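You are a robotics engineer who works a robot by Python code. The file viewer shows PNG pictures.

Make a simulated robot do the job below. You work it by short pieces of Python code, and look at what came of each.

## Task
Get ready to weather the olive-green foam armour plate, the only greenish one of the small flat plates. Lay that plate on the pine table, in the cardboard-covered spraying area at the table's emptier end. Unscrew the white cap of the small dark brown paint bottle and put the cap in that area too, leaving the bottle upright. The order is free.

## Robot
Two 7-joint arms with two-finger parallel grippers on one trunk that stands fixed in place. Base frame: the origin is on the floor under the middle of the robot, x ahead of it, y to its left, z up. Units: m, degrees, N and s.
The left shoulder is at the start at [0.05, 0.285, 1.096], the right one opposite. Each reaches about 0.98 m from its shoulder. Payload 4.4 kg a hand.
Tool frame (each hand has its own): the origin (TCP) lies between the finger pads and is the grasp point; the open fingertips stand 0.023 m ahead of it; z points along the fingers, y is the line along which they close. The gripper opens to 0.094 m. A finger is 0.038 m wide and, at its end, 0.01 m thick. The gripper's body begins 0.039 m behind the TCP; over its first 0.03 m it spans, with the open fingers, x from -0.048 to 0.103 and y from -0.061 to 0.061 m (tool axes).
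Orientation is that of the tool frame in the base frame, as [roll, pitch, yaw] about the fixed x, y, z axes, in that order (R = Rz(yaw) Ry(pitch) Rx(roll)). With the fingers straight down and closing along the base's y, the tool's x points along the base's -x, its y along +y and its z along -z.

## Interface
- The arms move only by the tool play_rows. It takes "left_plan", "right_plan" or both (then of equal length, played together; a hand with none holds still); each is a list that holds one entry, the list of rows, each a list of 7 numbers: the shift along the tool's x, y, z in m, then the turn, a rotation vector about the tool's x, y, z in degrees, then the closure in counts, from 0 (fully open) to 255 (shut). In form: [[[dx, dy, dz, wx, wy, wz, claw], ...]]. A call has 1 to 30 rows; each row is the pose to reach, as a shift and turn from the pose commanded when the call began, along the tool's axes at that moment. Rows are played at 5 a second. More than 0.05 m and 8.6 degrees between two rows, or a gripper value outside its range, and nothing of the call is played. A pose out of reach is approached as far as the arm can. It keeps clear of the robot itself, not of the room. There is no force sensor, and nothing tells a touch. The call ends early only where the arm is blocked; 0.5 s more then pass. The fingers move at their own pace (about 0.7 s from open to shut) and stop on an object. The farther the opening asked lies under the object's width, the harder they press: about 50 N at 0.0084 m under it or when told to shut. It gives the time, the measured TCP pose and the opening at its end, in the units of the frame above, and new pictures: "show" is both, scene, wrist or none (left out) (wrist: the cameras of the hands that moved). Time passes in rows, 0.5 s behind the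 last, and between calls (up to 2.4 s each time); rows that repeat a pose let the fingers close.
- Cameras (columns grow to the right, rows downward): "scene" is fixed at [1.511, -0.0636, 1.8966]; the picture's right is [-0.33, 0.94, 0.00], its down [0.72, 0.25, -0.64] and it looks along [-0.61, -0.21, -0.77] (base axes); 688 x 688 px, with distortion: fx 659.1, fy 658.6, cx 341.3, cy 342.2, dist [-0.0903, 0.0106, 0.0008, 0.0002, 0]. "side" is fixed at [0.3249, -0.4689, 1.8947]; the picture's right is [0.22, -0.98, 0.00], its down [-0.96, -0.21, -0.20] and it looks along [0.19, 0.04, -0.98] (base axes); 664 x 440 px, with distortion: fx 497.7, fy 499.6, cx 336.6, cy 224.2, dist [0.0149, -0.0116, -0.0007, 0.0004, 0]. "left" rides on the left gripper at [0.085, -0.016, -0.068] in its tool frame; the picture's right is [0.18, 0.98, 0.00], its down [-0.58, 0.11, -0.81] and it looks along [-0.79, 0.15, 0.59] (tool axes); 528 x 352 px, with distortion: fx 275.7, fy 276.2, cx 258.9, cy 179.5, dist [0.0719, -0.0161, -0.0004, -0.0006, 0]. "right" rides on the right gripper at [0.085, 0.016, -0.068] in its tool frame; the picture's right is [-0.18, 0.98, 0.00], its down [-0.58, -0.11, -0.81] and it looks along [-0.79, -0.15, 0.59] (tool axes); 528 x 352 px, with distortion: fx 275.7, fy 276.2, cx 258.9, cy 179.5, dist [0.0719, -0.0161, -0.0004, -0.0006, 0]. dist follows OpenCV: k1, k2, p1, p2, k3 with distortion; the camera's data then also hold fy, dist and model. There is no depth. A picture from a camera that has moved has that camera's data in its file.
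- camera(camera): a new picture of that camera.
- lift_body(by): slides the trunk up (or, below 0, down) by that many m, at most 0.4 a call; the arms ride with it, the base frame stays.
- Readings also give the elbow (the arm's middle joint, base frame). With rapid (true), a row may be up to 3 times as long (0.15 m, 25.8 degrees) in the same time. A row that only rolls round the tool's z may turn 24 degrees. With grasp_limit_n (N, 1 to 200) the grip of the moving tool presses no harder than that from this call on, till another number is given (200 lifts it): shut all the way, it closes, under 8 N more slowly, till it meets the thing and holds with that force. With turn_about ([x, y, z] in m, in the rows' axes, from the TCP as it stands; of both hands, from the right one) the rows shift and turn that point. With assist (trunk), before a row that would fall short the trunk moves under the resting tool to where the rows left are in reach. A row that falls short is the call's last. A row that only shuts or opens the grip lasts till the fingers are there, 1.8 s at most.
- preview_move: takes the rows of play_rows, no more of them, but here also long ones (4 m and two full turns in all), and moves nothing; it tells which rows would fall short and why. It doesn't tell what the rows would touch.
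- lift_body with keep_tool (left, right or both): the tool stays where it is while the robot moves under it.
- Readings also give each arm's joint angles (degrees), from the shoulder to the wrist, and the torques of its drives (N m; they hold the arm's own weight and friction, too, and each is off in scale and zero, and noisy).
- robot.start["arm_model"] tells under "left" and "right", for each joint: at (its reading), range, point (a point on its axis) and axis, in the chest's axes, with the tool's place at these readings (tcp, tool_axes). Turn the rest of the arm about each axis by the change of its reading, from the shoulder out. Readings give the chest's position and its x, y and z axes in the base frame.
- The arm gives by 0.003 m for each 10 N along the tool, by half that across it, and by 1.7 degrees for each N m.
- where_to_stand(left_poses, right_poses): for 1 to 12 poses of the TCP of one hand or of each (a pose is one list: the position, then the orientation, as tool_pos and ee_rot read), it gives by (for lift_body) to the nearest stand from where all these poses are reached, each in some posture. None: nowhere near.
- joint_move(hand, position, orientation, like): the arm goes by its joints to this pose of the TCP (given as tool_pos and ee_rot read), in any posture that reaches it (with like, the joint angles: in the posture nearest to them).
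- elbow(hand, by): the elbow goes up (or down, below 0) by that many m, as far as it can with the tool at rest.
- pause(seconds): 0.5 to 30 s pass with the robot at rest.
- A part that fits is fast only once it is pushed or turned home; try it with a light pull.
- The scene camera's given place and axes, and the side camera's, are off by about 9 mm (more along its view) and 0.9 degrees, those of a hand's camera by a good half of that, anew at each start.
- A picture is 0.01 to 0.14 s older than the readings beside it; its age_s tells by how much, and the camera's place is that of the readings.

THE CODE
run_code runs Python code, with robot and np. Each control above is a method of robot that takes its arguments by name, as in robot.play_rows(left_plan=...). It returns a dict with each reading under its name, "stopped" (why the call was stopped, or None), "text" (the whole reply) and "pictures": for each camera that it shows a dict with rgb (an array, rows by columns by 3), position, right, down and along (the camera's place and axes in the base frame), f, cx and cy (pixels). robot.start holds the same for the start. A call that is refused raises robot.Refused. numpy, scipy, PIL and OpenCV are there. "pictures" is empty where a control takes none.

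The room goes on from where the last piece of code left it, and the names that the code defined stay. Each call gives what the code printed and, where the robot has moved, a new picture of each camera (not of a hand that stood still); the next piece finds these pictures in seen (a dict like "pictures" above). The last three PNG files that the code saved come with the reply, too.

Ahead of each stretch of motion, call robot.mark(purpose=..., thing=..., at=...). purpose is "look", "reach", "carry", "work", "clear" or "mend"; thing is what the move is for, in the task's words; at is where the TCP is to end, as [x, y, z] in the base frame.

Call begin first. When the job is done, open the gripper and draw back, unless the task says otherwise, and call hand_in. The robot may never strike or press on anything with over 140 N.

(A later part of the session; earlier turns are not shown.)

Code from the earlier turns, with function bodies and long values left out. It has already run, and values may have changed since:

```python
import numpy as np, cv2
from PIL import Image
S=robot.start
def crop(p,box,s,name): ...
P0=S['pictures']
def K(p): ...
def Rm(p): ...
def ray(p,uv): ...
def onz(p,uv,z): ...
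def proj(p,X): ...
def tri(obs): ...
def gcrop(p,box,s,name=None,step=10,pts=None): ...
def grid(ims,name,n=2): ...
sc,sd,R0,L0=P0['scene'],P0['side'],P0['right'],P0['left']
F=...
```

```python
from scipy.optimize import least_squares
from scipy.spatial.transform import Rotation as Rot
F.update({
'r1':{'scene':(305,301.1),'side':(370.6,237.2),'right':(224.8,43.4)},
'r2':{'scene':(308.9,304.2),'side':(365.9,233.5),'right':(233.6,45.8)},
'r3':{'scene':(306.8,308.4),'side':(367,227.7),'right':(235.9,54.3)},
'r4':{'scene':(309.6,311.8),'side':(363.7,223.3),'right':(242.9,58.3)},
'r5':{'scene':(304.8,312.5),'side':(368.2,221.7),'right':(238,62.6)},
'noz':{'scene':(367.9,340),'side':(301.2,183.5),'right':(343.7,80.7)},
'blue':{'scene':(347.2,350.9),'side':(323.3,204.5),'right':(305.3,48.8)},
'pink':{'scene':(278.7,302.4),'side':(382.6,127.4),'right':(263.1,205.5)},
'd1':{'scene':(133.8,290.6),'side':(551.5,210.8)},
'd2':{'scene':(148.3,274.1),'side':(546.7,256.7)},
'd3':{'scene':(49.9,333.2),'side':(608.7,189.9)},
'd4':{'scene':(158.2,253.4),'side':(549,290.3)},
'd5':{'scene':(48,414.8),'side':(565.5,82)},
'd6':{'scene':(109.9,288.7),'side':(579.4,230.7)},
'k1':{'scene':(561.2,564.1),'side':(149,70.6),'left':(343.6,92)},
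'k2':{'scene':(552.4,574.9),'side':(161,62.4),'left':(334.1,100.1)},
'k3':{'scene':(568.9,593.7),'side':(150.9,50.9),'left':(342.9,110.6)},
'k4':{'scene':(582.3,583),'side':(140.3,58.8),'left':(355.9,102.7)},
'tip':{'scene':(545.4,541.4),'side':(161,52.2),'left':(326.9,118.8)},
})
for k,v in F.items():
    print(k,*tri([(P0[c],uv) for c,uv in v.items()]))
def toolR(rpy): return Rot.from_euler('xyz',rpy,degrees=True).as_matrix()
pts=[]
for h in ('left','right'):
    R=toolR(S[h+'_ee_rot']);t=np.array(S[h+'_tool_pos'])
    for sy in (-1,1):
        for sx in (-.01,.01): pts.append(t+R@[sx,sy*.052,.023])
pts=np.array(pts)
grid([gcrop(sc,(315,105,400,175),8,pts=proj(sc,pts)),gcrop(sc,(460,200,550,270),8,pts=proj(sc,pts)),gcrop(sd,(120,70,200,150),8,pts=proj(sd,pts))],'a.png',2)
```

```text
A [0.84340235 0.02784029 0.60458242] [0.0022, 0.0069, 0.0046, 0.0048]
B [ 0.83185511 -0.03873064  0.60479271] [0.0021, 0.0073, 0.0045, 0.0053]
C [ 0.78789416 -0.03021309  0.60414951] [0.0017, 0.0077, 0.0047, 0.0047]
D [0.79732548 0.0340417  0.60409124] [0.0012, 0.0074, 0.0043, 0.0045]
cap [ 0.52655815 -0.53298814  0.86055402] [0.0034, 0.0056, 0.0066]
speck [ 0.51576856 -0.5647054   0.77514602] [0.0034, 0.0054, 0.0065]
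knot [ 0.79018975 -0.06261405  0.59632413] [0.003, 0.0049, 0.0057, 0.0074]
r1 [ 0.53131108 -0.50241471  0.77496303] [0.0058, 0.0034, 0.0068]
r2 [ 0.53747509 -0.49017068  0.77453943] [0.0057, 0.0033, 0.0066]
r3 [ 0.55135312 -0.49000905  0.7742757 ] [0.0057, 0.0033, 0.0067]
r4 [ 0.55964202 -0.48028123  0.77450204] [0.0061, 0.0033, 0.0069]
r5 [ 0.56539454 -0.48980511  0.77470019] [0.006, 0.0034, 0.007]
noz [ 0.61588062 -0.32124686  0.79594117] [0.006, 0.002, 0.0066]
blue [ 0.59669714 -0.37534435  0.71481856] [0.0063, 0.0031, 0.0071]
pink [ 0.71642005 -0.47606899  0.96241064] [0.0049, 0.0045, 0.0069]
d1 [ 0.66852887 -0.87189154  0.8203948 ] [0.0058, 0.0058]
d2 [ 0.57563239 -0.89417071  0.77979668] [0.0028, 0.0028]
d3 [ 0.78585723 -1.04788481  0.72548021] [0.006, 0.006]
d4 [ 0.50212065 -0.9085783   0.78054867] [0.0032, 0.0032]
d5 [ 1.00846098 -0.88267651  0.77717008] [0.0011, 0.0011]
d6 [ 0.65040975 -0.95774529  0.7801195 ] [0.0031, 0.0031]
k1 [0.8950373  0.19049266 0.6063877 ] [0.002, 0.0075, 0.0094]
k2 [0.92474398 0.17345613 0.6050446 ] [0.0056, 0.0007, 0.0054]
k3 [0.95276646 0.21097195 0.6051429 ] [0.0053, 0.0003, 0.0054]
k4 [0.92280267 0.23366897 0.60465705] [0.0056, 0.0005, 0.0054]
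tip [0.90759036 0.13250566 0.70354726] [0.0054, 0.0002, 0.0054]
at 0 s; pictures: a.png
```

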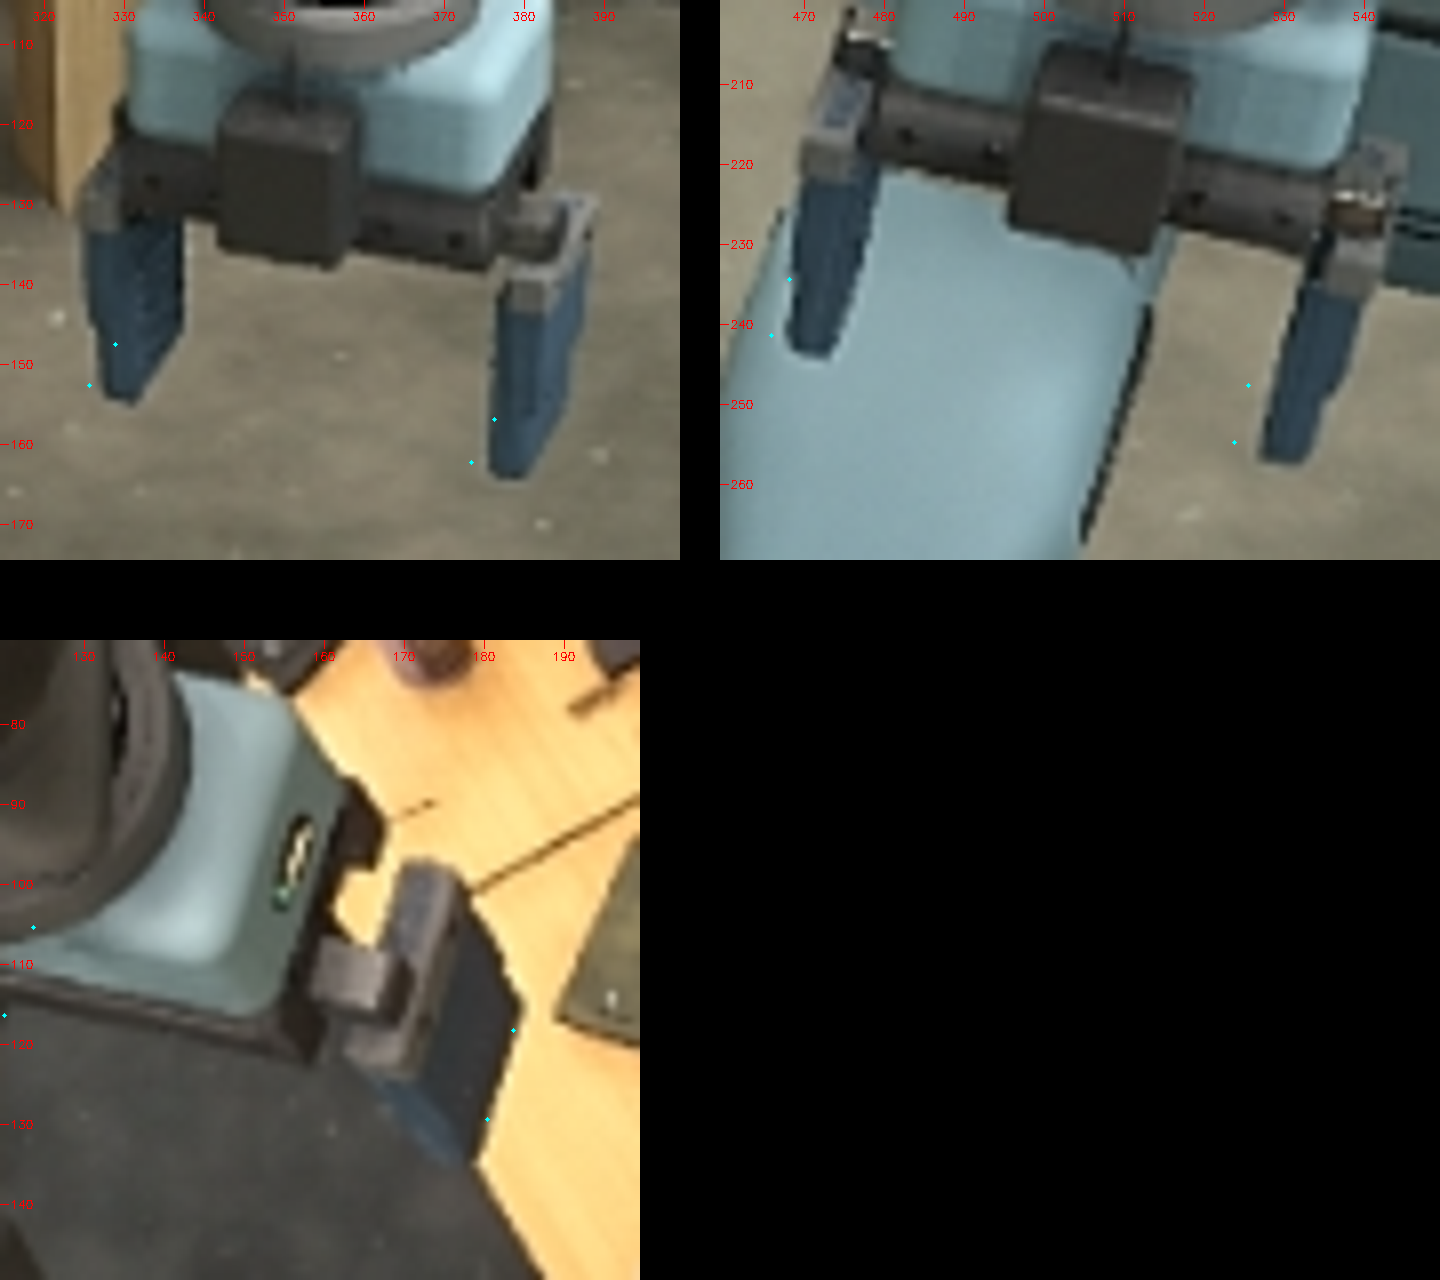

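```python
F.pop('d1');F.pop('d3');F['k1']['side']=(153.3,70.3)
CAMS=['scene','side','left','right']
OBS=[(k,c,P0[c],uv) for k,v in F.items() for c,uv in v.items()]   # name, camera, picture, pixel
def tp(h,v,r=S): return np.array(r[h+'_tool_pos'])+toolR(r[h+'_ee_rot'])@np.array(v)
KN=[('scene',sc,tp('right',[-.017,-.052,.023]),(329.3,154.7),1.),('scene',sc,tp('right',[-.017,.052,.023]),(378.2,164.2),1.),
    ('scene',sc,tp('left',[-.017,-.052,.023]),(470.8,244),1.),('scene',sc,tp('left',[-.017,.052,.023]),(529.7,257.3),1.),
    ('side',sd,tp('left',[0,-.055,.023]),(182,125.3),1.5)]
def adj(p,e):
    q=dict(p);R=Rm(p)
    q['position']=np.array(p['position'])+R.T@e[:3]
    R2=Rot.from_rotvec(e[3:]).as_matrix()@R
    q['right'],q['down'],q['along']=R2; return q
E={c:np.zeros(6) for c in CAMS}
PL={'pine':['speck','r1','r2','r3','r4','r5'],'card':['d2','d4','d6'],'riv':['A','B','C','D']}
def bundle(verbose=True):
    global E,X3
    names=sorted({o[0] for o in OBS})
    x0=np.concatenate([np.concatenate([E[c] for c in CAMS])]+[tri([(adj(p,E[c]),uv) for k,c,p,uv in OBS if k==n])[0] for n in names])
    def res(x):
        e={c:x[6*i:6*i+6] for i,c in enumerate(CAMS)};X={n:x[24+3*i:27+3*i] for i,n in enumerate(names)}
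        r=[];cache={}
        def g(p,c):
            if id(p) not in cache: cache[id(p)]=adj(p,e[c])
            return cache[id(p)]
        for k,c,p,uv in OBS: r+=list((proj(g(p,c),X[k])[0]-uv)/.5)
        for c,p,Xk,uv,s in KN: r+=list((proj(g(p,c),Xk)[0]-uv)/s)
        for c in CAMS:
            s=1 if c in('scene','side') else .55
            r+=list(e[c][:3]/(np.array([.005,.005,.008])*s))+list(e[c][3:]/(np.radians(.55)*s))
        for g_,l in PL.items():
            z=np.array([X[n][2] for n in l]);r+=list((z-z.mean())/.0005)
        return np.array(r)
    o=least_squares(res,x0,x_scale=.01,loss='soft_l1',f_scale=2)
    x=o.x;E={c:x[6*i:6*i+6] for i,c in enumerate(CAMS)};X3={n:x[24+3*i:27+3*i] for i,n in enumerate(names)}
    cov=np.linalg.inv(o.jac.T@o.jac);sg=np.sqrt(np.diag(cov))
    if verbose:
        for c in CAMS: print(c,np.round(E[c][:3]*1000,1),np.round(np.degrees(E[c][3:]),2))
        r=res(x)
        for i,n in enumerate(names): print(n,np.round(X3[n],4),np.round(sg[24+3*i:27+3*i]*1000,1),[ (c,round(float(np.hypot(*r[2*j:2*j+2]))*.5,1)) for j,(k,c,p,uv) in enumerate(OBS) if k==n])
        print('known',np.round(r[2*len(OBS):2*len(OBS)+2*len(KN)],1))
bundle()
```

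```text
scene [-1.7  2.2  2.9] [-0.13  0.38  0.04]
side [ 3.6  1.  -3.6] [ 0.02 -0.1  -0.07]
left [-0.2  0.1 -0.9] [ 0.07  0.08 -0.14]
right [ 2.6  2.  -0.2] [ 0.26 -0.04  0.15]
A [0.8435 0.0226 0.6087] [2.5 2.2 3.6] [('side', 0.1), ('scene', 0.2), ('left', 0.2), ('right', 0.2)]
B [ 0.8323 -0.0436  0.6086] [2.5 2.1 3.6] [('side', 0.1), ('scene', 0.1), ('left', 0.2), ('right', 0.1)]
C [ 0.7882 -0.0352  0.6085] [2.4 2.  3.6] [('side', 0.3), ('scene', 0.2), ('left', 0.1), ('right', 0.1)]
D [0.7975 0.0286 0.6086] [2.5 2.2 3.6] [('side', 0.3), ('scene', 0.0), ('left', 0.1), ('right', 0.1)]
blue [ 0.599  -0.3806  0.7175] [2.1 1.8 3.1] [('scene', 0.0), ('side', 0.1), ('right', 0.1)]
cap [ 0.5296 -0.5384  0.8607] [2.1 1.9 2.6] [('side', 0.1), ('scene', 0.0), ('right', 0.1)]
d2 [ 0.5766 -0.9054  0.7776] [2.9 3.6 3.6] [('scene', 0.1), ('side', 0.0)]
d4 [ 0.5026 -0.9204  0.7777] [3.  3.6 3.6] [('scene', 0.1), ('side', 0.1)]
d5 [ 1.011  -0.8928  0.7755] [3.  3.9 3.9] [('scene', 0.1), ('side', 0.1)]
d6 [ 0.6517 -0.9695  0.7777] [2.9 3.9 3.6] [('scene', 0.3), ('side', 0.2)]
k1 [0.8967 0.1801 0.6083] [2.8 2.7 4. ] [('scene', 0.0), ('side', 0.1), ('left', 0.1)]
k2 [0.9246 0.1665 0.6078] [2.8 2.7 4.1] [('scene', 0.1), ('side', 0.2), ('left', 0.1)]
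k3 [0.9525 0.2036 0.6082] [2.9 2.8 4.1] [('scene', 0.0), ('side', 0.1), ('left', 0.1)]
k4 [0.9225 0.2261 0.608 ] [2.9 2.8 4.1] [('scene', 0.1), ('side', 0.1), ('left', 0.1)]
knot [ 0.7908 -0.0675  0.6   ] [2.4 2.  3.7] [('side', 0.3), ('left', 0.1), ('right', 0.2), ('scene', 0.0)]
noz [ 0.6179 -0.3262  0.799 ] [2.  1.6 2.6] [('scene', 0.1), ('side', 0.4), ('right', 0.2)]
pink [ 0.7196 -0.4803  0.964 ] [1.9 1.8 2.1] [('scene', 0.2), ('side', 0.5), ('right', 0.4)]
r1 [ 0.5342 -0.5078  0.7755] [2.1 1.9 2.8] [('scene', 0.1), ('side', 0.1), ('right', 0.0)]
r2 [ 0.5403 -0.4954  0.7755] [2.1 1.9 2.8] [('scene', 0.1), ('side', 0.0), ('right', 0.1)]
r3 [ 0.5542 -0.4952  0.7755] [2.1 1.9 2.8] [('scene', 0.1), ('side', 0.1), ('right', 0.0)]
r4 [ 0.5625 -0.4855  0.7755] [2.1 1.9 2.8] [('scene', 0.1), ('side', 0.0), ('right', 0.1)]
r5 [ 0.5683 -0.4951  0.7756] [2.1 1.9 2.8] [('scene', 0.1), ('side', 0.1), ('right', 0.1)]
speck [ 0.5187 -0.5704  0.7754] [2.2 2.2 2.8] [('side', 0.1), ('scene', 0.2), ('right', 0.1)]
tip [0.9078 0.126  0.7055] [2.6 2.4 3.4] [('scene', 0.1), ('side', 0.1), ('left', 0.1)]
known [ 0.4 -0.1 -0.4  0.   0.1 -0.1 -0.4  0.1 -0.6 -0.9]
at 0 s; pictures: none, as the robot has not moved
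```

```python
C0={c:adj(P0[c],E[c]) for c in CAMS}
sc_,sd_,R_,L_=[C0[c] for c in('scene','side','right','left')]
print('plate top corners')
for nm,p,uvs in [('left',L_,[(264.3,24.3),(307.3,39.3),(294,68.3),(253,54.3)]),('side',sd_,[(222,127.7),(188.8,116.5),(199.3,93.8),(231.7,106.7)]),('scene',sc_,[(463.5,480.7),(506.3,499.3),(496,526.3)])]:
    print(nm,np.round([onz(p,uv,.606)[:2] for uv in uvs],4).tolist())
def ortho(p,z,x0,x1,y0,y1,res):
    xs=np.arange(x1,x0,-res);ys=np.arange(y1,y0,-res)
    XX,YY=np.meshgrid(xs,ys,indexing='ij')
    uv=proj(p,np.stack([XX.ravel(),YY.ravel(),np.full(XX.size,z)],1)).reshape(*XX.shape,2).astype(np.float32)
    a=cv2.remap(p['rgb'],uv[...,0],uv[...,1],cv2.INTER_CUBIC)
    st=.1 if res>.0007 else .02
    for x in np.arange(np.ceil(x0/st)*st,x1,st):
        r=int((x1-x)/res);cv2.line(a,(0,r),(12,r),(255,0,0),1);cv2.putText(a,'%.2f'%x,(14,r+4),0,.4,(255,0,0),1)
        for y in np.arange(np.ceil(y0/st)*st,y1,st): cv2.circle(a,(int((y1-y)/res),r),1,(255,0,0),-1)
    for y in np.arange(np.ceil(y0/st)*st,y1,st):
        c=int((y1-y)/res);cv2.putText(a,'%.2f'%y,(c-16,14),0,.4,(255,0,0),1)
    return a
Image.fromarray(ortho(sd_,.777,.15,1.15,-1.25,.25,.0012)).save('a.png')
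grid([ortho(p,.606,.70,.93,-.14,.14,.0005) for p in (sd_,L_,R_,sc_)],'b.png')
def circ(c,r,z,n=40):
    t=np.linspace(0,2*np.pi,n,endpoint=False);return np.stack([c[0]+r*np.cos(t),c[1]+r*np.sin(t),np.full(n,z)],1)
bc=X3['cap'][:2]
pp=np.vstack([circ(bc,.0135,.8607),circ(bc,.0155,.7755),circ(bc,.0155,.835)])
grid([gcrop(sc_,(268,255,318,310),10,pts=proj(sc_,pp)),gcrop(sd_,(361,215,411,270),10,pts=proj(sd_,pp)),gcrop(R_,(176,32,226,92),10,pts=proj(R_,pp))],'c.png',3)
```

```text
plate top corners
left [[0.7742, -0.0504], [0.7873, 0.0468], [0.8568, 0.0378], [0.8407, -0.063]]
side [[0.7755, -0.0514], [0.7871, 0.0465], [0.8582, 0.0362], [0.8409, -0.0617]]
scene [[0.7746, -0.0504], [0.7884, 0.0469], [0.8569, 0.0382]]
at 0 s; pictures: a.png, b.png, c.png
```

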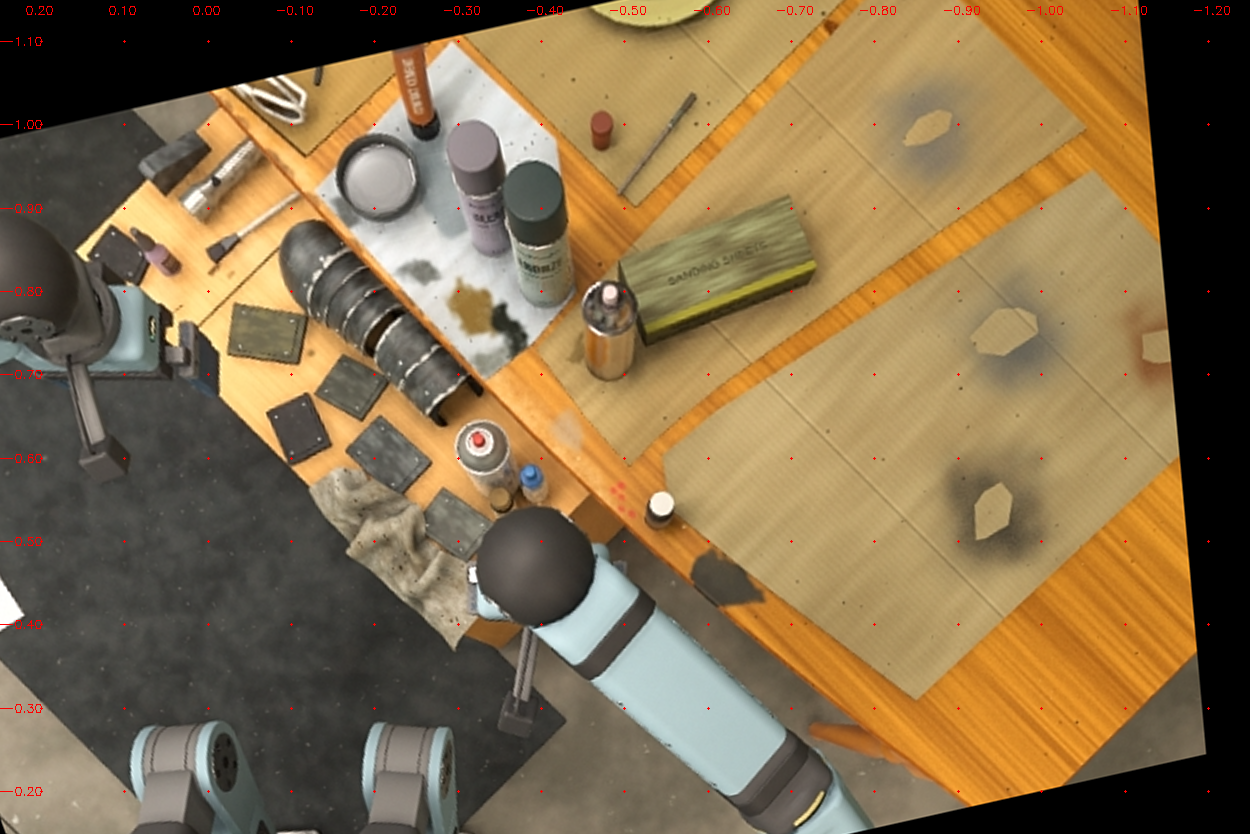

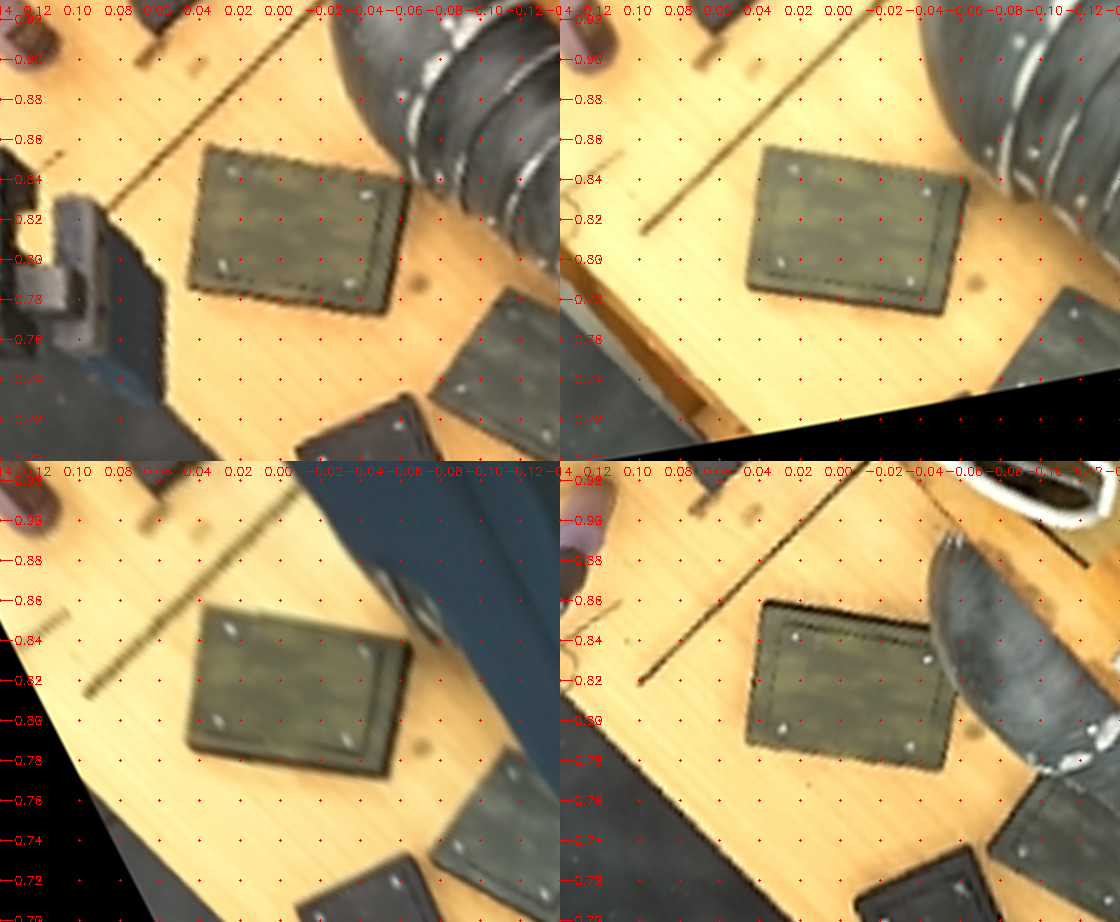

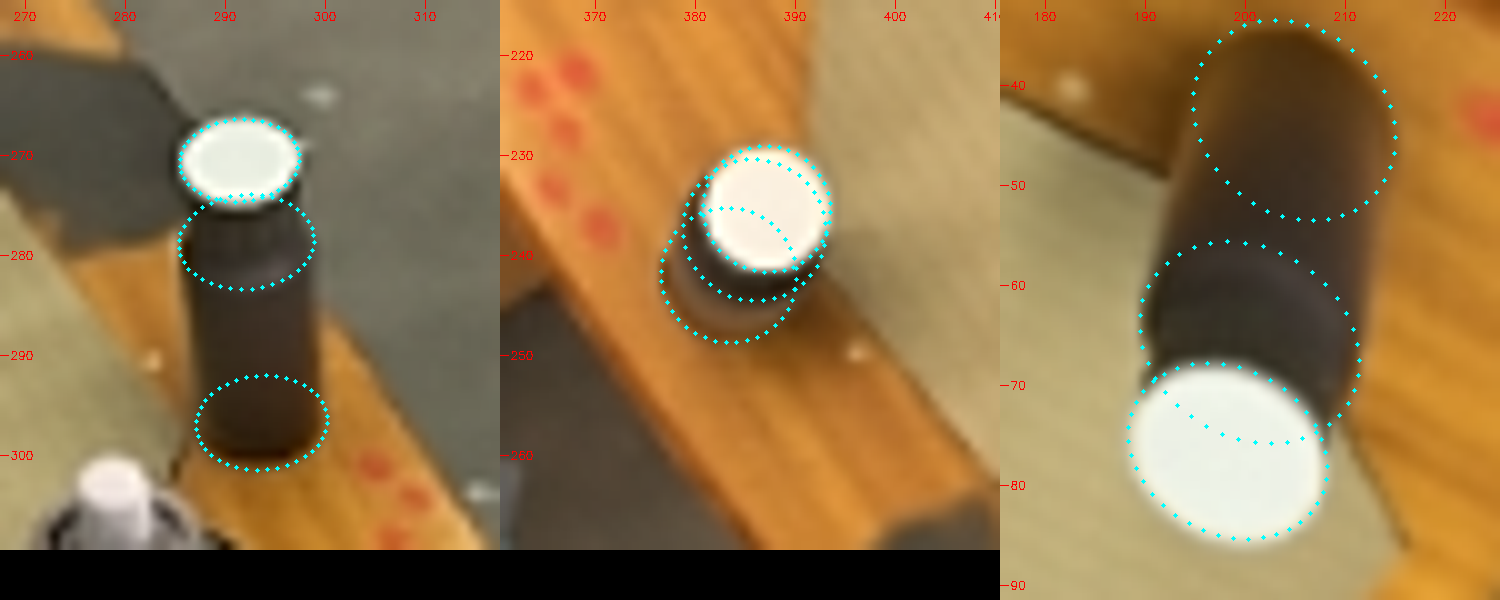

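```python
AM=S['arm_model']
def fk(h,q,cz=1.0959,allp=False):
    m=AM[h];T=np.eye(4);P=[]
    for i in range(7):
        a=np.array(m['axis'][i]);a/=np.linalg.norm(a);p=np.array(m['point'][i])
        P.append(T[:3,:3]@p+T[:3,3]+[0,0,cz])
        R=Rot.from_rotvec(a*np.radians(q[i]-m['at'][i])).as_matrix();Ti=np.eye(4);Ti[:3,:3]=R;Ti[:3,3]=p-R@p;T=T@Ti
    pos=T[:3,:3]@m['tcp']+T[:3,3]+[0,0,cz];R=T[:3,:3]@np.array(m['tool_axes']).T
    return (pos,R,np.array(P)) if allp else (pos,R)
def ik(h,pos,R,q0,cz=1.0959,w=1e-4):
    rg=np.array(AM[h]['range']);q0=np.clip(q0,rg[:,0]+.01,rg[:,1]-.01)
    def f(q):
        p,r=fk(h,q,cz);return np.r_[(p-pos)*10,Rot.from_matrix(r@R.T).as_rotvec(),w*(q-q0)]
    o=least_squares(f,q0,bounds=(rg[:,0],rg[:,1]));p,r=fk(h,o.x,cz)
    return o.x,np.linalg.norm(p-pos),np.degrees(np.linalg.norm(Rot.from_matrix(r@R.T).as_rotvec()))
def down(a):   # fingers down, camera side (tool x) toward azimuth a
    a=np.radians(a);x=np.array([np.cos(a),np.sin(a),0]);z=np.array([0,0,-1.]);return np.stack([x,np.cross(z,x),z],1)
def sidep(a,up=-1):  # fingers level toward azimuth a, camera down (-1) or up
    a=np.radians(a);z=np.array([np.cos(a),np.sin(a),0]);x=np.array([0,0,float(up)]);return np.stack([x,np.cross(z,x),z],1)
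def rpy(R): return Rot.from_matrix(R).as_euler('xyz',degrees=True).round(2).tolist()
def pose(p,R): return list(map(float,p))+rpy(R)
def wts(**k):
    r=robot.where_to_stand(**k);return r['text']
print('left at bottle',wts(left_poses=[pose([.5296,-.5384,.805],sidep(-80,1))]))
for y in (-.007,-.02):
    for a in (81.6,-98.4):
        print('plate',y,a,wts(right_poses=[pose([.815+(y+.007)*.148,y,.624],down(a))]))
qL=np.array(S['left_joint angles']);qR=np.array(S['right_joint angles'])
for az in (-90,-70,-55):
  for H in ([.48,-.28,.94],[.5,-.22,.94]):
    for up in (-1,1):
        q,e,er=ik('left',np.array(H),sidep(az,up),qL);print(az,H,up,q.round(0),round(e,4),round(er,1))
for H in ([.5296,-.5384,.868],[.48,-.28,1.02],[.5,-.22,1.02]):
    q,e,er=ik('right',np.array(H),down(120),qR+[0,0,0,0,0,0,60]);print(H,q.round(0),round(e,4),round(er,1))
```

```text
code7:25: UserWarning: Gimbal lock detected. Setting third angle to zero since it is not possible to uniquely determine all angles.
  print('left at bottle',wts(left_poses=[pose([.5296,-.5384,.805],sidep(-80,1))]))
left at bottle by: None
plate -0.007 81.6 by: None
plate -0.007 -98.4 by: None
plate -0.02 81.6 by: None
plate -0.02 -98.4 by: None
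-90 [0.48, -0.28, 0.94] -1 [  72.    2.  -93.   90. -132.   -4. -155.] 0.0 0.0
-90 [0.48, -0.28, 0.94] 1 [ 68.   2. -87.  90. -47.   4. -65.] 0.0 0.0
-90 [0.5, -0.22, 0.94] -1 [  76.   10.  -96.   94. -133.   -8. -152.] 0.0 0.0
-90 [0.5, -0.22, 0.94] 1 [ 64.  10. -83.  94. -54.   9. -61.] 0.0 0.0
-70 [0.48, -0.28, 0.94] -1 [  45.   -3.  -69.   96. -164.   24. -154.] 0.0 0.0
-70 [0.48, -0.28, 0.94] 1 [ 70.   1. -92.  96. -21. -25. -89.] 0.0 0.0
-70 [0.5, -0.22, 0.94] -1 [  50.    6.  -71.  101. -163.   21. -148.] 0.0 0.0
-70 [0.5, -0.22, 0.94] 1 [ 71.   9. -92. 101. -23. -23. -86.] 0.0 0.0
-55 [0.48, -0.28, 0.94] -1 [  31.  -11.  -56.   97. -164.   33. -172.] 0.0022 8.9
-55 [0.48, -0.28, 0.94] 1 [  59.   -2.  -85.   98.  -19.  -42. -105.] 0.0 0.0
-55 [0.5, -0.22, 0.94] -1 [  29.   -6.  -53.  103. -164.   34. -172.] 0.0013 5.1
-55 [0.5, -0.22, 0.94] 1 [  62.    6.  -86.  104.  -19.  -40. -101.] 0.0 0.0
[0.5296, -0.5384, 0.868] [ 76.  77. -83. 102.  86. -84.  85.] 0.0 0.0
[0.48, -0.28, 1.02] [  89.   57.  -75.  121.   97. -102.  125.] 0.0 0.0
[0.5, -0.22, 1.02] [  89.   47.  -76.  117.   96. -102.  130.] 0.0 0.0
at 0 s; pictures: scene, side
```

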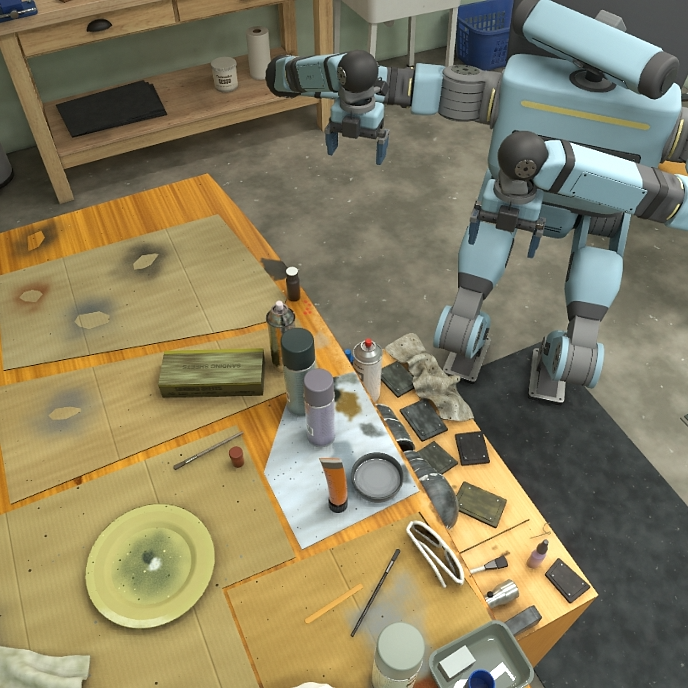

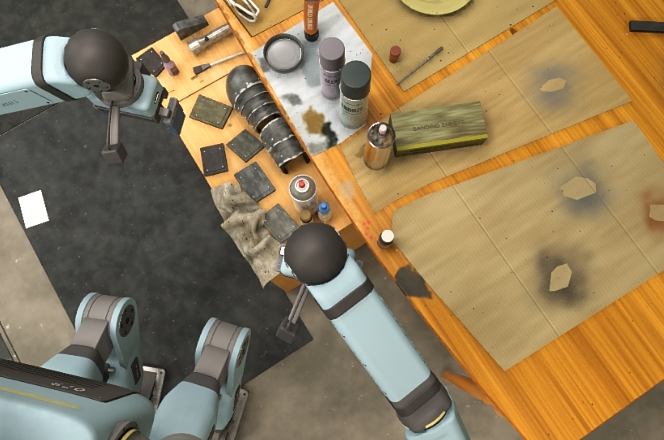

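```python
import warnings;warnings.filterwarnings('ignore')
pc=np.array([.815,-.007]);u=np.array([.989,-.146,0]);v=np.array([.146,.989,0])  # u across, v along the plate
def platepose(s,al,be,a=-98.4,ztip=.601):
    R=Rot.from_rotvec(-v*np.radians(be)).as_matrix()@Rot.from_rotvec(u*np.radians(al)).as_matrix()@down(a)
    tip=np.r_[pc,ztip]+v*s
    return tip-R[:,2]*.023,R
for s,al,be in [(-.015,0,0),(-.015,0,2),(-.015,0,4),(-.015,0,6),(-.015,0,10),(-.015,5,0),(-.015,10,0),(-.015,15,0),(-.015,20,0),(-.015,30,0),(-.015,10,2),(-.025,0,0),(-.025,5,1),(-.025,10,0)]:
    p,R=platepose(s,al,be)
    w=p-R[:,2]*.162;d=np.linalg.norm(w-[.05,-.285,.9209])
    q,e,er=ik('right',p,R,np.array([70,20,-80,20,90,-80,-60.]),cz=.9209)
    print(s,al,be,R[:,2].round(2),round(d,4),q.round(0),round(e,4),wts(right_poses=[pose(p,R)]))
```

```text
-0.015 0 0 [ 0.  0. -1.] 0.8181 [ 80. -11. -87.  15.  82. -81. -55.] 0.0 by: None
-0.015 0 2 [ 0.03 -0.01 -1.  ] 0.8125 [ 79.  -8. -87.  22.  81. -80. -51.] 0.0 by: None
-0.015 0 4 [ 0.07 -0.01 -1.  ] 0.8069 [ 79.  -6. -88.  27.  79. -79. -48.] 0.0 by: None
-0.015 0 6 [ 0.1  -0.02 -0.99] 0.8014 [ 79.  -4. -88.  31.  78. -78. -45.] 0.0 by: None
-0.015 0 10 [ 0.17 -0.03 -0.98] 0.7906 [ 79.  -2. -89.  37.  75. -75. -41.] 0.0 by: None
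-0.015 5 0 [ 0.01  0.09 -1.  ] 0.811 [ 79.  -6. -85.  23.  84. -79. -52.] 0.0 by: None
-0.015 10 0 [ 0.03  0.17 -0.98] 0.8045 [ 78.  -3. -83.  29.  85. -77. -52.] 0.0 by: None
-0.015 15 0 [ 0.04  0.26 -0.97] 0.7986 [ 77.  -0. -80.  32.  87. -74. -52.] 0.0 by: None
-0.015 20 0 [ 0.05  0.34 -0.94] 0.7934 [ 75.   2. -78.  35.  88. -72. -52.] 0.0 by: None
-0.015 30 0 [ 0.07  0.49 -0.87] 0.7851 [ 73.   6. -74.  40.  92. -67. -56.] 0.0 by: None
-0.015 10 2 [ 0.06  0.17 -0.98] 0.7989 [ 78.  -1. -83.  32.  84. -75. -49.] 0.0 by: None
-0.025 0 0 [ 0.  0. -1.] 0.8136 [ 79.  -8. -87.  21.  82. -82. -52.] 0.0 by: None
-0.025 5 1 [ 0.03  0.08 -1.  ] 0.8039 [ 79.  -3. -85.  29.  83. -79. -50.] 0.0 by: None
-0.025 10 0 [ 0.03  0.17 -0.98] 0.8004 [ 78.  -1. -83.  31.  85. -77. -51.] 0.0 by: None
at 0 s; pictures: scene, side
```

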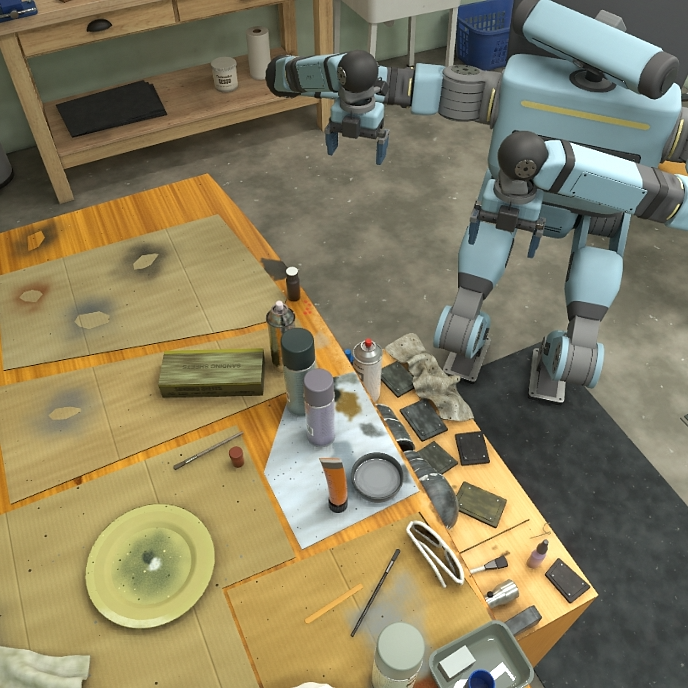

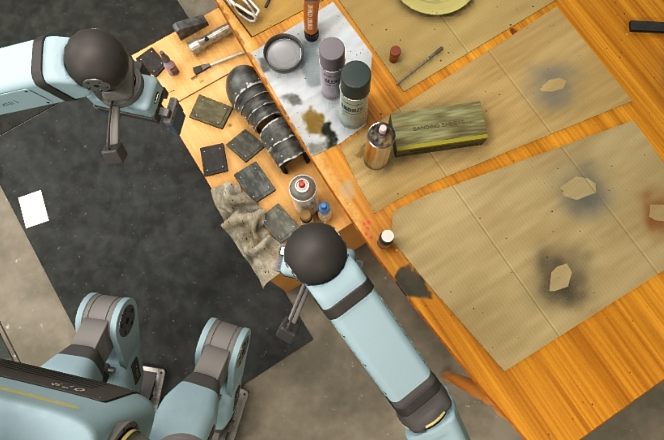

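```python
for x in (.6,.65,.7,.74,.77,.8):
    print(x,[wts(right_poses=[pose([x,-.02,z],down(-98.4))]) for z in (.624,.7,.8)],[wts(left_poses=[pose([x,.0,z],down(81.6))]) for z in (.624,)])
CMD={h:(np.array(S[h+'_tool_pos']),toolR(S[h+'_ee_rot'])) for h in('left','right')}
def rel(h,p,R,claw):
    p0,R0=CMD[h];return [float(a) for a in np.r_[R0.T@(np.array(p)-p0),np.degrees(Rot.from_matrix(R0.T@R).as_rotvec()),claw]]
for s,al,be in [(-.015,0,0),(-.015,10,0),(-.015,30,0)]:
    p,R=platepose(s,al,be)
    print(robot.preview_move(right_plan=[[rel('right',p+[-.2,-.1,.3],R,0),rel('right',p,R,0)]])['text'])
```

```text
0.6 ['by: -0.1', 'by: 0.0', 'by: 0.0'] ['by: -0.1']
0.65 ['by: -0.1', 'by: -0.1', 'by: -0.1'] ['by: -0.1']
0.7 ['by: -0.1', 'by: -0.1', 'by: -0.1'] ['by: -0.1']
0.74 ['by: -0.1', 'by: -0.1', 'by: -0.1'] ['by: -0.1']
0.77 ['by: None', 'by: -0.1', 'by: -0.1'] ['by: None']
0.8 ['by: None', 'by: None', 'by: None'] ['by: None']
right hand would fall short: row 1, 2 (row 1: the arm would meet the other arm; short by 0.108 m and 20.0 degrees; no clear posture reaches the last pose from here; with assist the robot looks for a place from which the rows are in reach)
right hand would fall short: row 1, 2 (row 1: the arm would meet the other arm; short by 0.065 m and 12.0 degrees; the last pose is in reach with the trunk moved by -0.1 m; with assist the robot looks for a place from which the rows are in reach)
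right hand would fall short: row 2 (row 2: the arm is stretched; short by 0.021 m and 0.0 degrees; the last pose is in reach with the trunk moved by -0.05 m; with assist the robot looks for a place from which the rows are in reach)
at 0 s; pictures: scene, side
```

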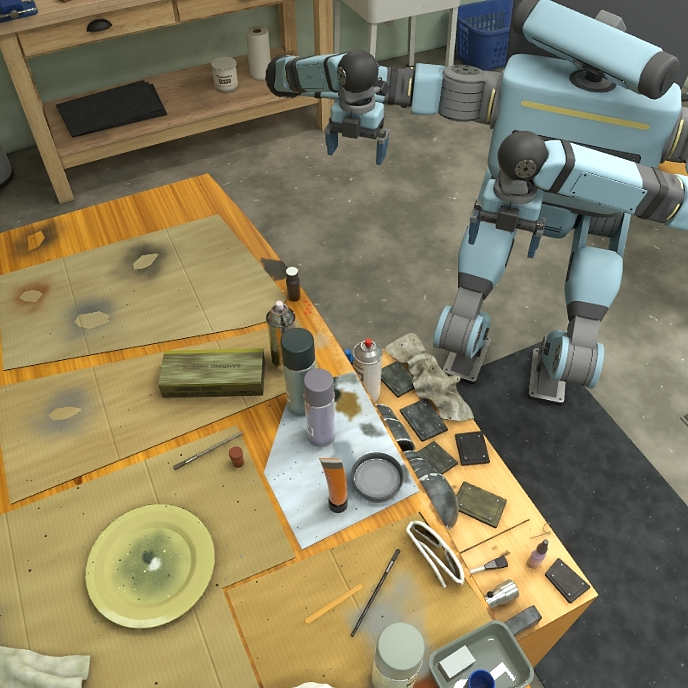

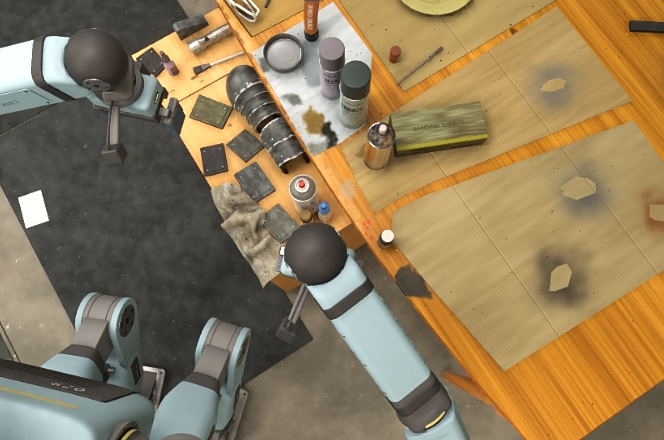

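```python
from scipy.interpolate import CubicSpline, PchipInterpolator
from scipy.spatial.transform import Slerp, RotationSpline
def ease(n,a=.25):
    t=np.linspace(0,1,2001);vv=np.minimum(1,np.minimum(t,1-t)/a);vv=np.sin(vv*np.pi/2)**1;s=np.cumsum(vv);s=(s-s[0])/(s[-1]-s[0])
    return np.interp(np.arange(1,n+1)/n,t,s)
def path(h,wps,n,claw,a=.25,start=None):
    """smooth path from the commanded pose through wps [(p,R)]; claw: value or (from,to,s0,s1)"""
    W=[start or CMD[h]]+[(np.array(p,float),R) for p,R in wps]
    d=[max(np.linalg.norm(W[i+1][0]-W[i][0])/.05,np.degrees(Rot.from_matrix(W[i][1].T@W[i+1][1]).magnitude())/8.6,1e-6) for i in range(len(W)-1)]
    k=np.r_[0,np.cumsum(d)]/sum(d);s=np.clip(ease(n,a),0,1)
    P=PchipInterpolator(k,np.array([w[0] for w in W]))(s) if len(W)>2 else W[0][0]+s[:,None]*(W[1][0]-W[0][0])
    k[-1]=1;Rs=Slerp(k,Rot.from_matrix([w[1] for w in W]))(s).as_matrix()
    c=[claw]*n if np.isscalar(claw) else np.interp(s,claw[2:],claw[:2])
    return [(P[i],Rs[i],int(round(c[i]))) for i in range(n)]
def rows(h,pl): return [[rel(h,*x) for x in pl]]
def steps(h,pl):
    W=[CMD[h]]+pl
    return round(max(np.linalg.norm(W[i+1][0]-W[i][0]) for i in range(len(pl))),4),round(max(np.degrees(Rot.from_matrix(W[i][1].T@W[i+1][1]).magnitude()) for i in range(len(pl))),2)
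def prev(**k):
    print({h:steps(h,pl) for h,pl in k.items()},robot.preview_move(**{h+'_plan':rows(h,pl) for h,pl in k.items()})['text'])
def report(r):
    for h in('left','right'):
        if h+'_tool_pos' in r:
            p=np.array(r[h+'_tool_pos']);R=toolR(r[h+'_ee_rot'])
            print(h,p,'err mm',((p-CMD[h][0])*1000).round(1),'deg',np.degrees(Rot.from_matrix(R@CMD[h][1].T).as_rotvec()).round(1),'w',r[h+'_width'],'q',r[h+'_joint angles'],'tq',r[h+'_joint torques'],'elb',r[h+'_elbow'])
    print('stopped',r['stopped'],'t',r['t'],'chest',r.get('chest position'))
def play(left=None,right=None,**kw):
    global last
    k={h:pl for h,pl in(('left',left),('right',right)) if pl}
    r=robot.play_rows(**{h+'_plan':rows(h,pl) for h,pl in k.items()},**kw)
    for h,pl in k.items(): CMD[h]=(np.array(pl[-1][0]),pl[-1][1])
    last=r;report(r)
    if r['stopped'] or 'short' in r['text']: print(r['text'])
    return r
def cl(w): return int(round(255*(1-w/.094)))
B=np.array([.5296,-.5384]);HL=np.array([.50,-.26,.935])
pr=path('right',[([.505,-.517,.99],down(110)),([B[0],B[1],.912],down(80))],21,(0,cl(.06),.2,.8))
pl=path('left',[(HL,sidep(-90))],21,0)
prev(left=pl,right=pr)
q=qL.copy()
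for p,R,c in pl:
    q,e,er=ik('left',p,R,q);print(q.round(0),round(e,4),round(er,1))
```

```text
{'left': (np.float64(0.0162), np.float64(6.98)), 'right': (np.float64(0.0168), np.float64(5.82))} every row is in reach
[ 103.    1.  -78.   72.  -82.  104. -107.] 0.0 0.0
[ 102.    1.  -78.   74.  -83.  102. -108.] 0.0 0.0
[ 101.    2.  -78.   77.  -86.   98. -109.] 0.0 0.0
[ 100.    3.  -77.   80.  -89.   94. -110.] 0.0 0.0
[  98.    4.  -77.   84.  -92.   89. -112.] 0.0 0.0
[  96.    5.  -77.   87.  -96.   83. -114.] 0.0 0.0
[  94.    6.  -78.   90. -100.   78. -115.] 0.0 0.0
[  92.    7.  -78.   93. -104.   72. -117.] 0.0 0.0
[  90.    7.  -78.   96. -109.   66. -119.] 0.0 0.0
[  87.    8.  -79.   97. -113.   61. -121.] 0.0 0.0
[  85.    8.  -80.   99. -117.   55. -124.] 0.0 0.0
[  82.    8.  -80.  100. -122.   49. -126.] 0.0 0.0
[  80.    8.  -81.  100. -125.   42. -130.] 0.0 0.0
[  77.    8.  -82.  100. -129.   36. -133.] 0.0 0.0
[  75.    8.  -83.   99. -131.   28. -137.] 0.0 0.0
[  74.    8.  -85.   97. -132.   21. -141.] 0.0 0.0
[  74.    7.  -88.   95. -133.   12. -145.] 0.0 0.0
[  74.    6.  -91.   93. -134.    4. -147.] 0.0 0.0
[  75.    5.  -93.   91. -135.   -2. -148.] 0.0 0.0
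[  75.    5.  -94.   90. -137.   -6. -148.] 0.0 0.0
[  75.    4.  -95.   89. -137.   -7. -149.] 0.0 0.0
at 0 s; pictures: scene, side
```

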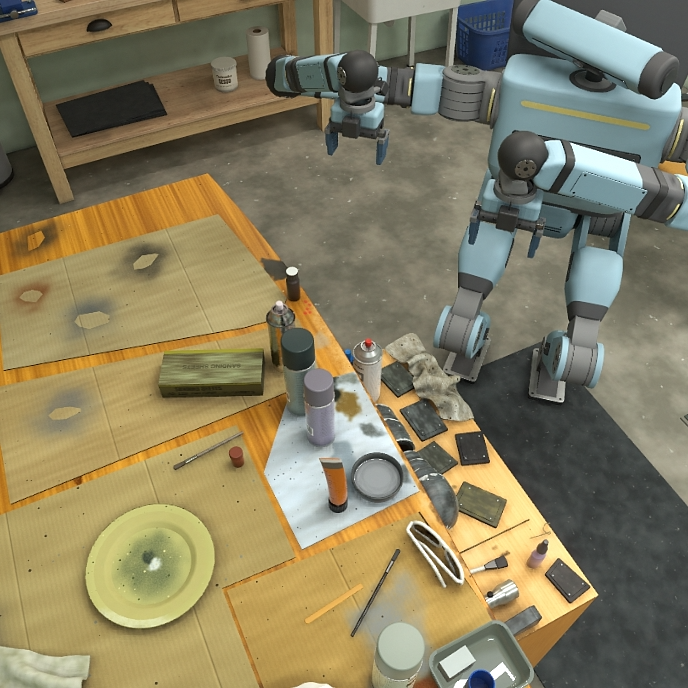

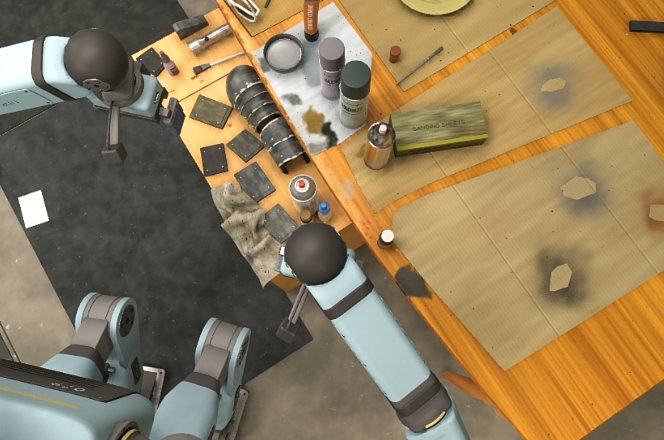

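```python
pr=path('right',[([.505,-.517,.99],down(110)),([B[0],B[1],.912],down(80))],19,(0,cl(.06),.2,.8))
pl=path('left',[(HL,sidep(-90))],19,0)
print(steps('left',pl))
robot.mark(purpose='reach',thing='white cap of the small dark brown paint bottle',at=[B[0],B[1],.912])
r1=play(left=pl,right=pr,show='both')
```

```text
(np.float64(0.0179), np.float64(7.71))
left [ 0.4998 -0.261   0.9318] err mm [-0.2 -1.  -3.2] deg [0.1 0.4 0.1] w 0.0941 q [73.6, 4.2, -94.4, 88.9, -140.3, -6.7, -145.8] tq [20.69, -4.06, 13.49, 5.74, 0.07, -0.48, -0.16] elb [0.458, 0.2976, 0.9771]
right [ 0.5299 -0.5399  0.9121] err mm [ 0.3 -1.5  0.1] deg [ 0.1 -0.1 -0.1] w 0.0603 q [76.9, 77.5, -78.2, 102.7, 87.0, -89.5, 125.1] tq [16.74, 4.04, 10.96, 0.95, 0.01, -0.06, -0.02] elb [0.1576, -0.6937, 1.0746]
stopped None t 4.3 chest [0.0, 0.001, 1.0978]
at 4 s; pictures: scene, right, left, side
```

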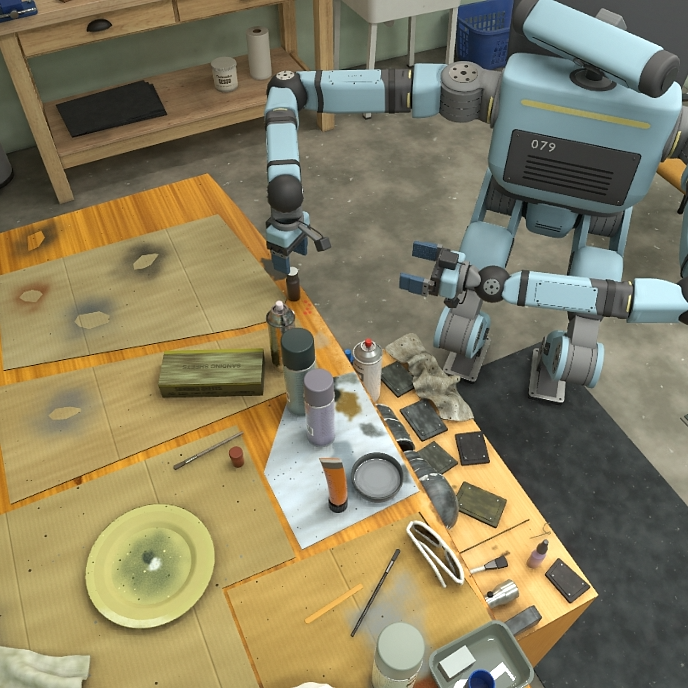

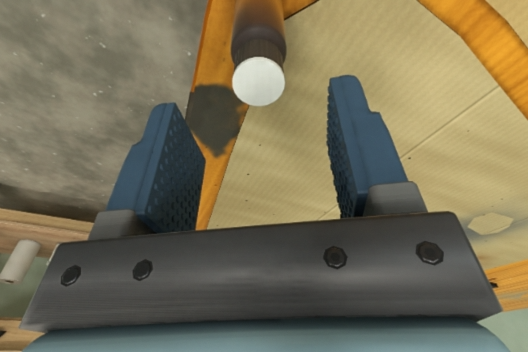

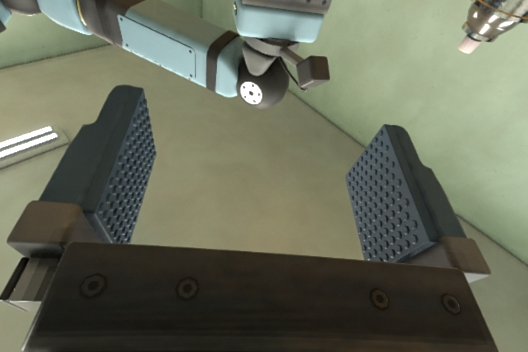

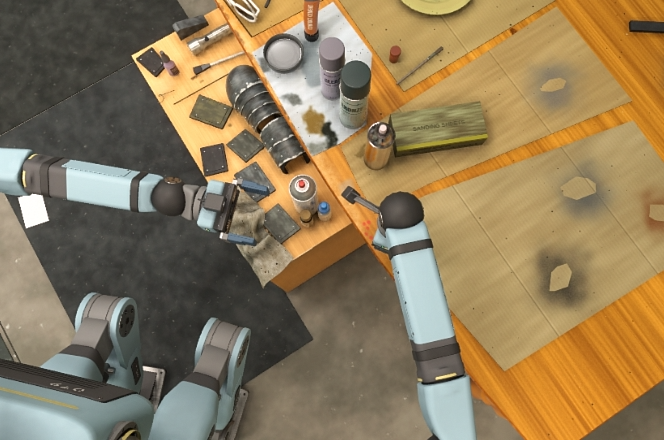

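```python
R1=seen['right'];R1a=adj(R1,E['right'])
def intool(p,r,h):
    R=toolR(r[h+'_ee_rot']);return (R.T@(np.array(p['position'])-r[h+'_tool_pos'])).round(4),(Rm(p)@R).round(4).tolist()
print(intool(R1,r1,'right'));print(intool(P0['right'],S,'right'));print(intool(r1['pictures']['right'],r1,'right'))
pp=np.vstack([circ(B,.0132,.8607),circ(B,.0132,.843),circ(B,.0152,.835)])
fp=np.array([tp('right',[x,y*r1['right_width']/2,z],r1) for x in(-.019,.019) for y in(-1,1) for z in (.023,0,-.02)])
gcrop(R1a,(215,0,305,115),9,'a.png',pts=proj(R1a,pp))
gcrop(R1a,(120,50,400,250),5,'b.png',pts=proj(R1a,fp))
a=gcrop(R1a,(215,0,305,115),9);Image.fromarray((255*(a/255.)**.5).astype(np.uint8)).save('c.png')
```

```text
(array([ 0.0839,  0.0147, -0.0689]), [[-0.1844, 0.9829, -0.0005], [-0.5814, -0.1096, -0.8062], [-0.7924, -0.1483, 0.5916]])
(array([ 0.086 ,  0.014 , -0.0693]), [[-0.1832, 0.9831, -0.001], [-0.5814, -0.1093, -0.8062], [-0.7927, -0.1471, 0.5916]])
(array([ 0.0839,  0.0147, -0.0689]), [[-0.1844, 0.9829, -0.0005], [-0.5814, -0.1096, -0.8062], [-0.7924, -0.1483, 0.5916]])
at 4 s; pictures: a.png, b.png, c.png
```

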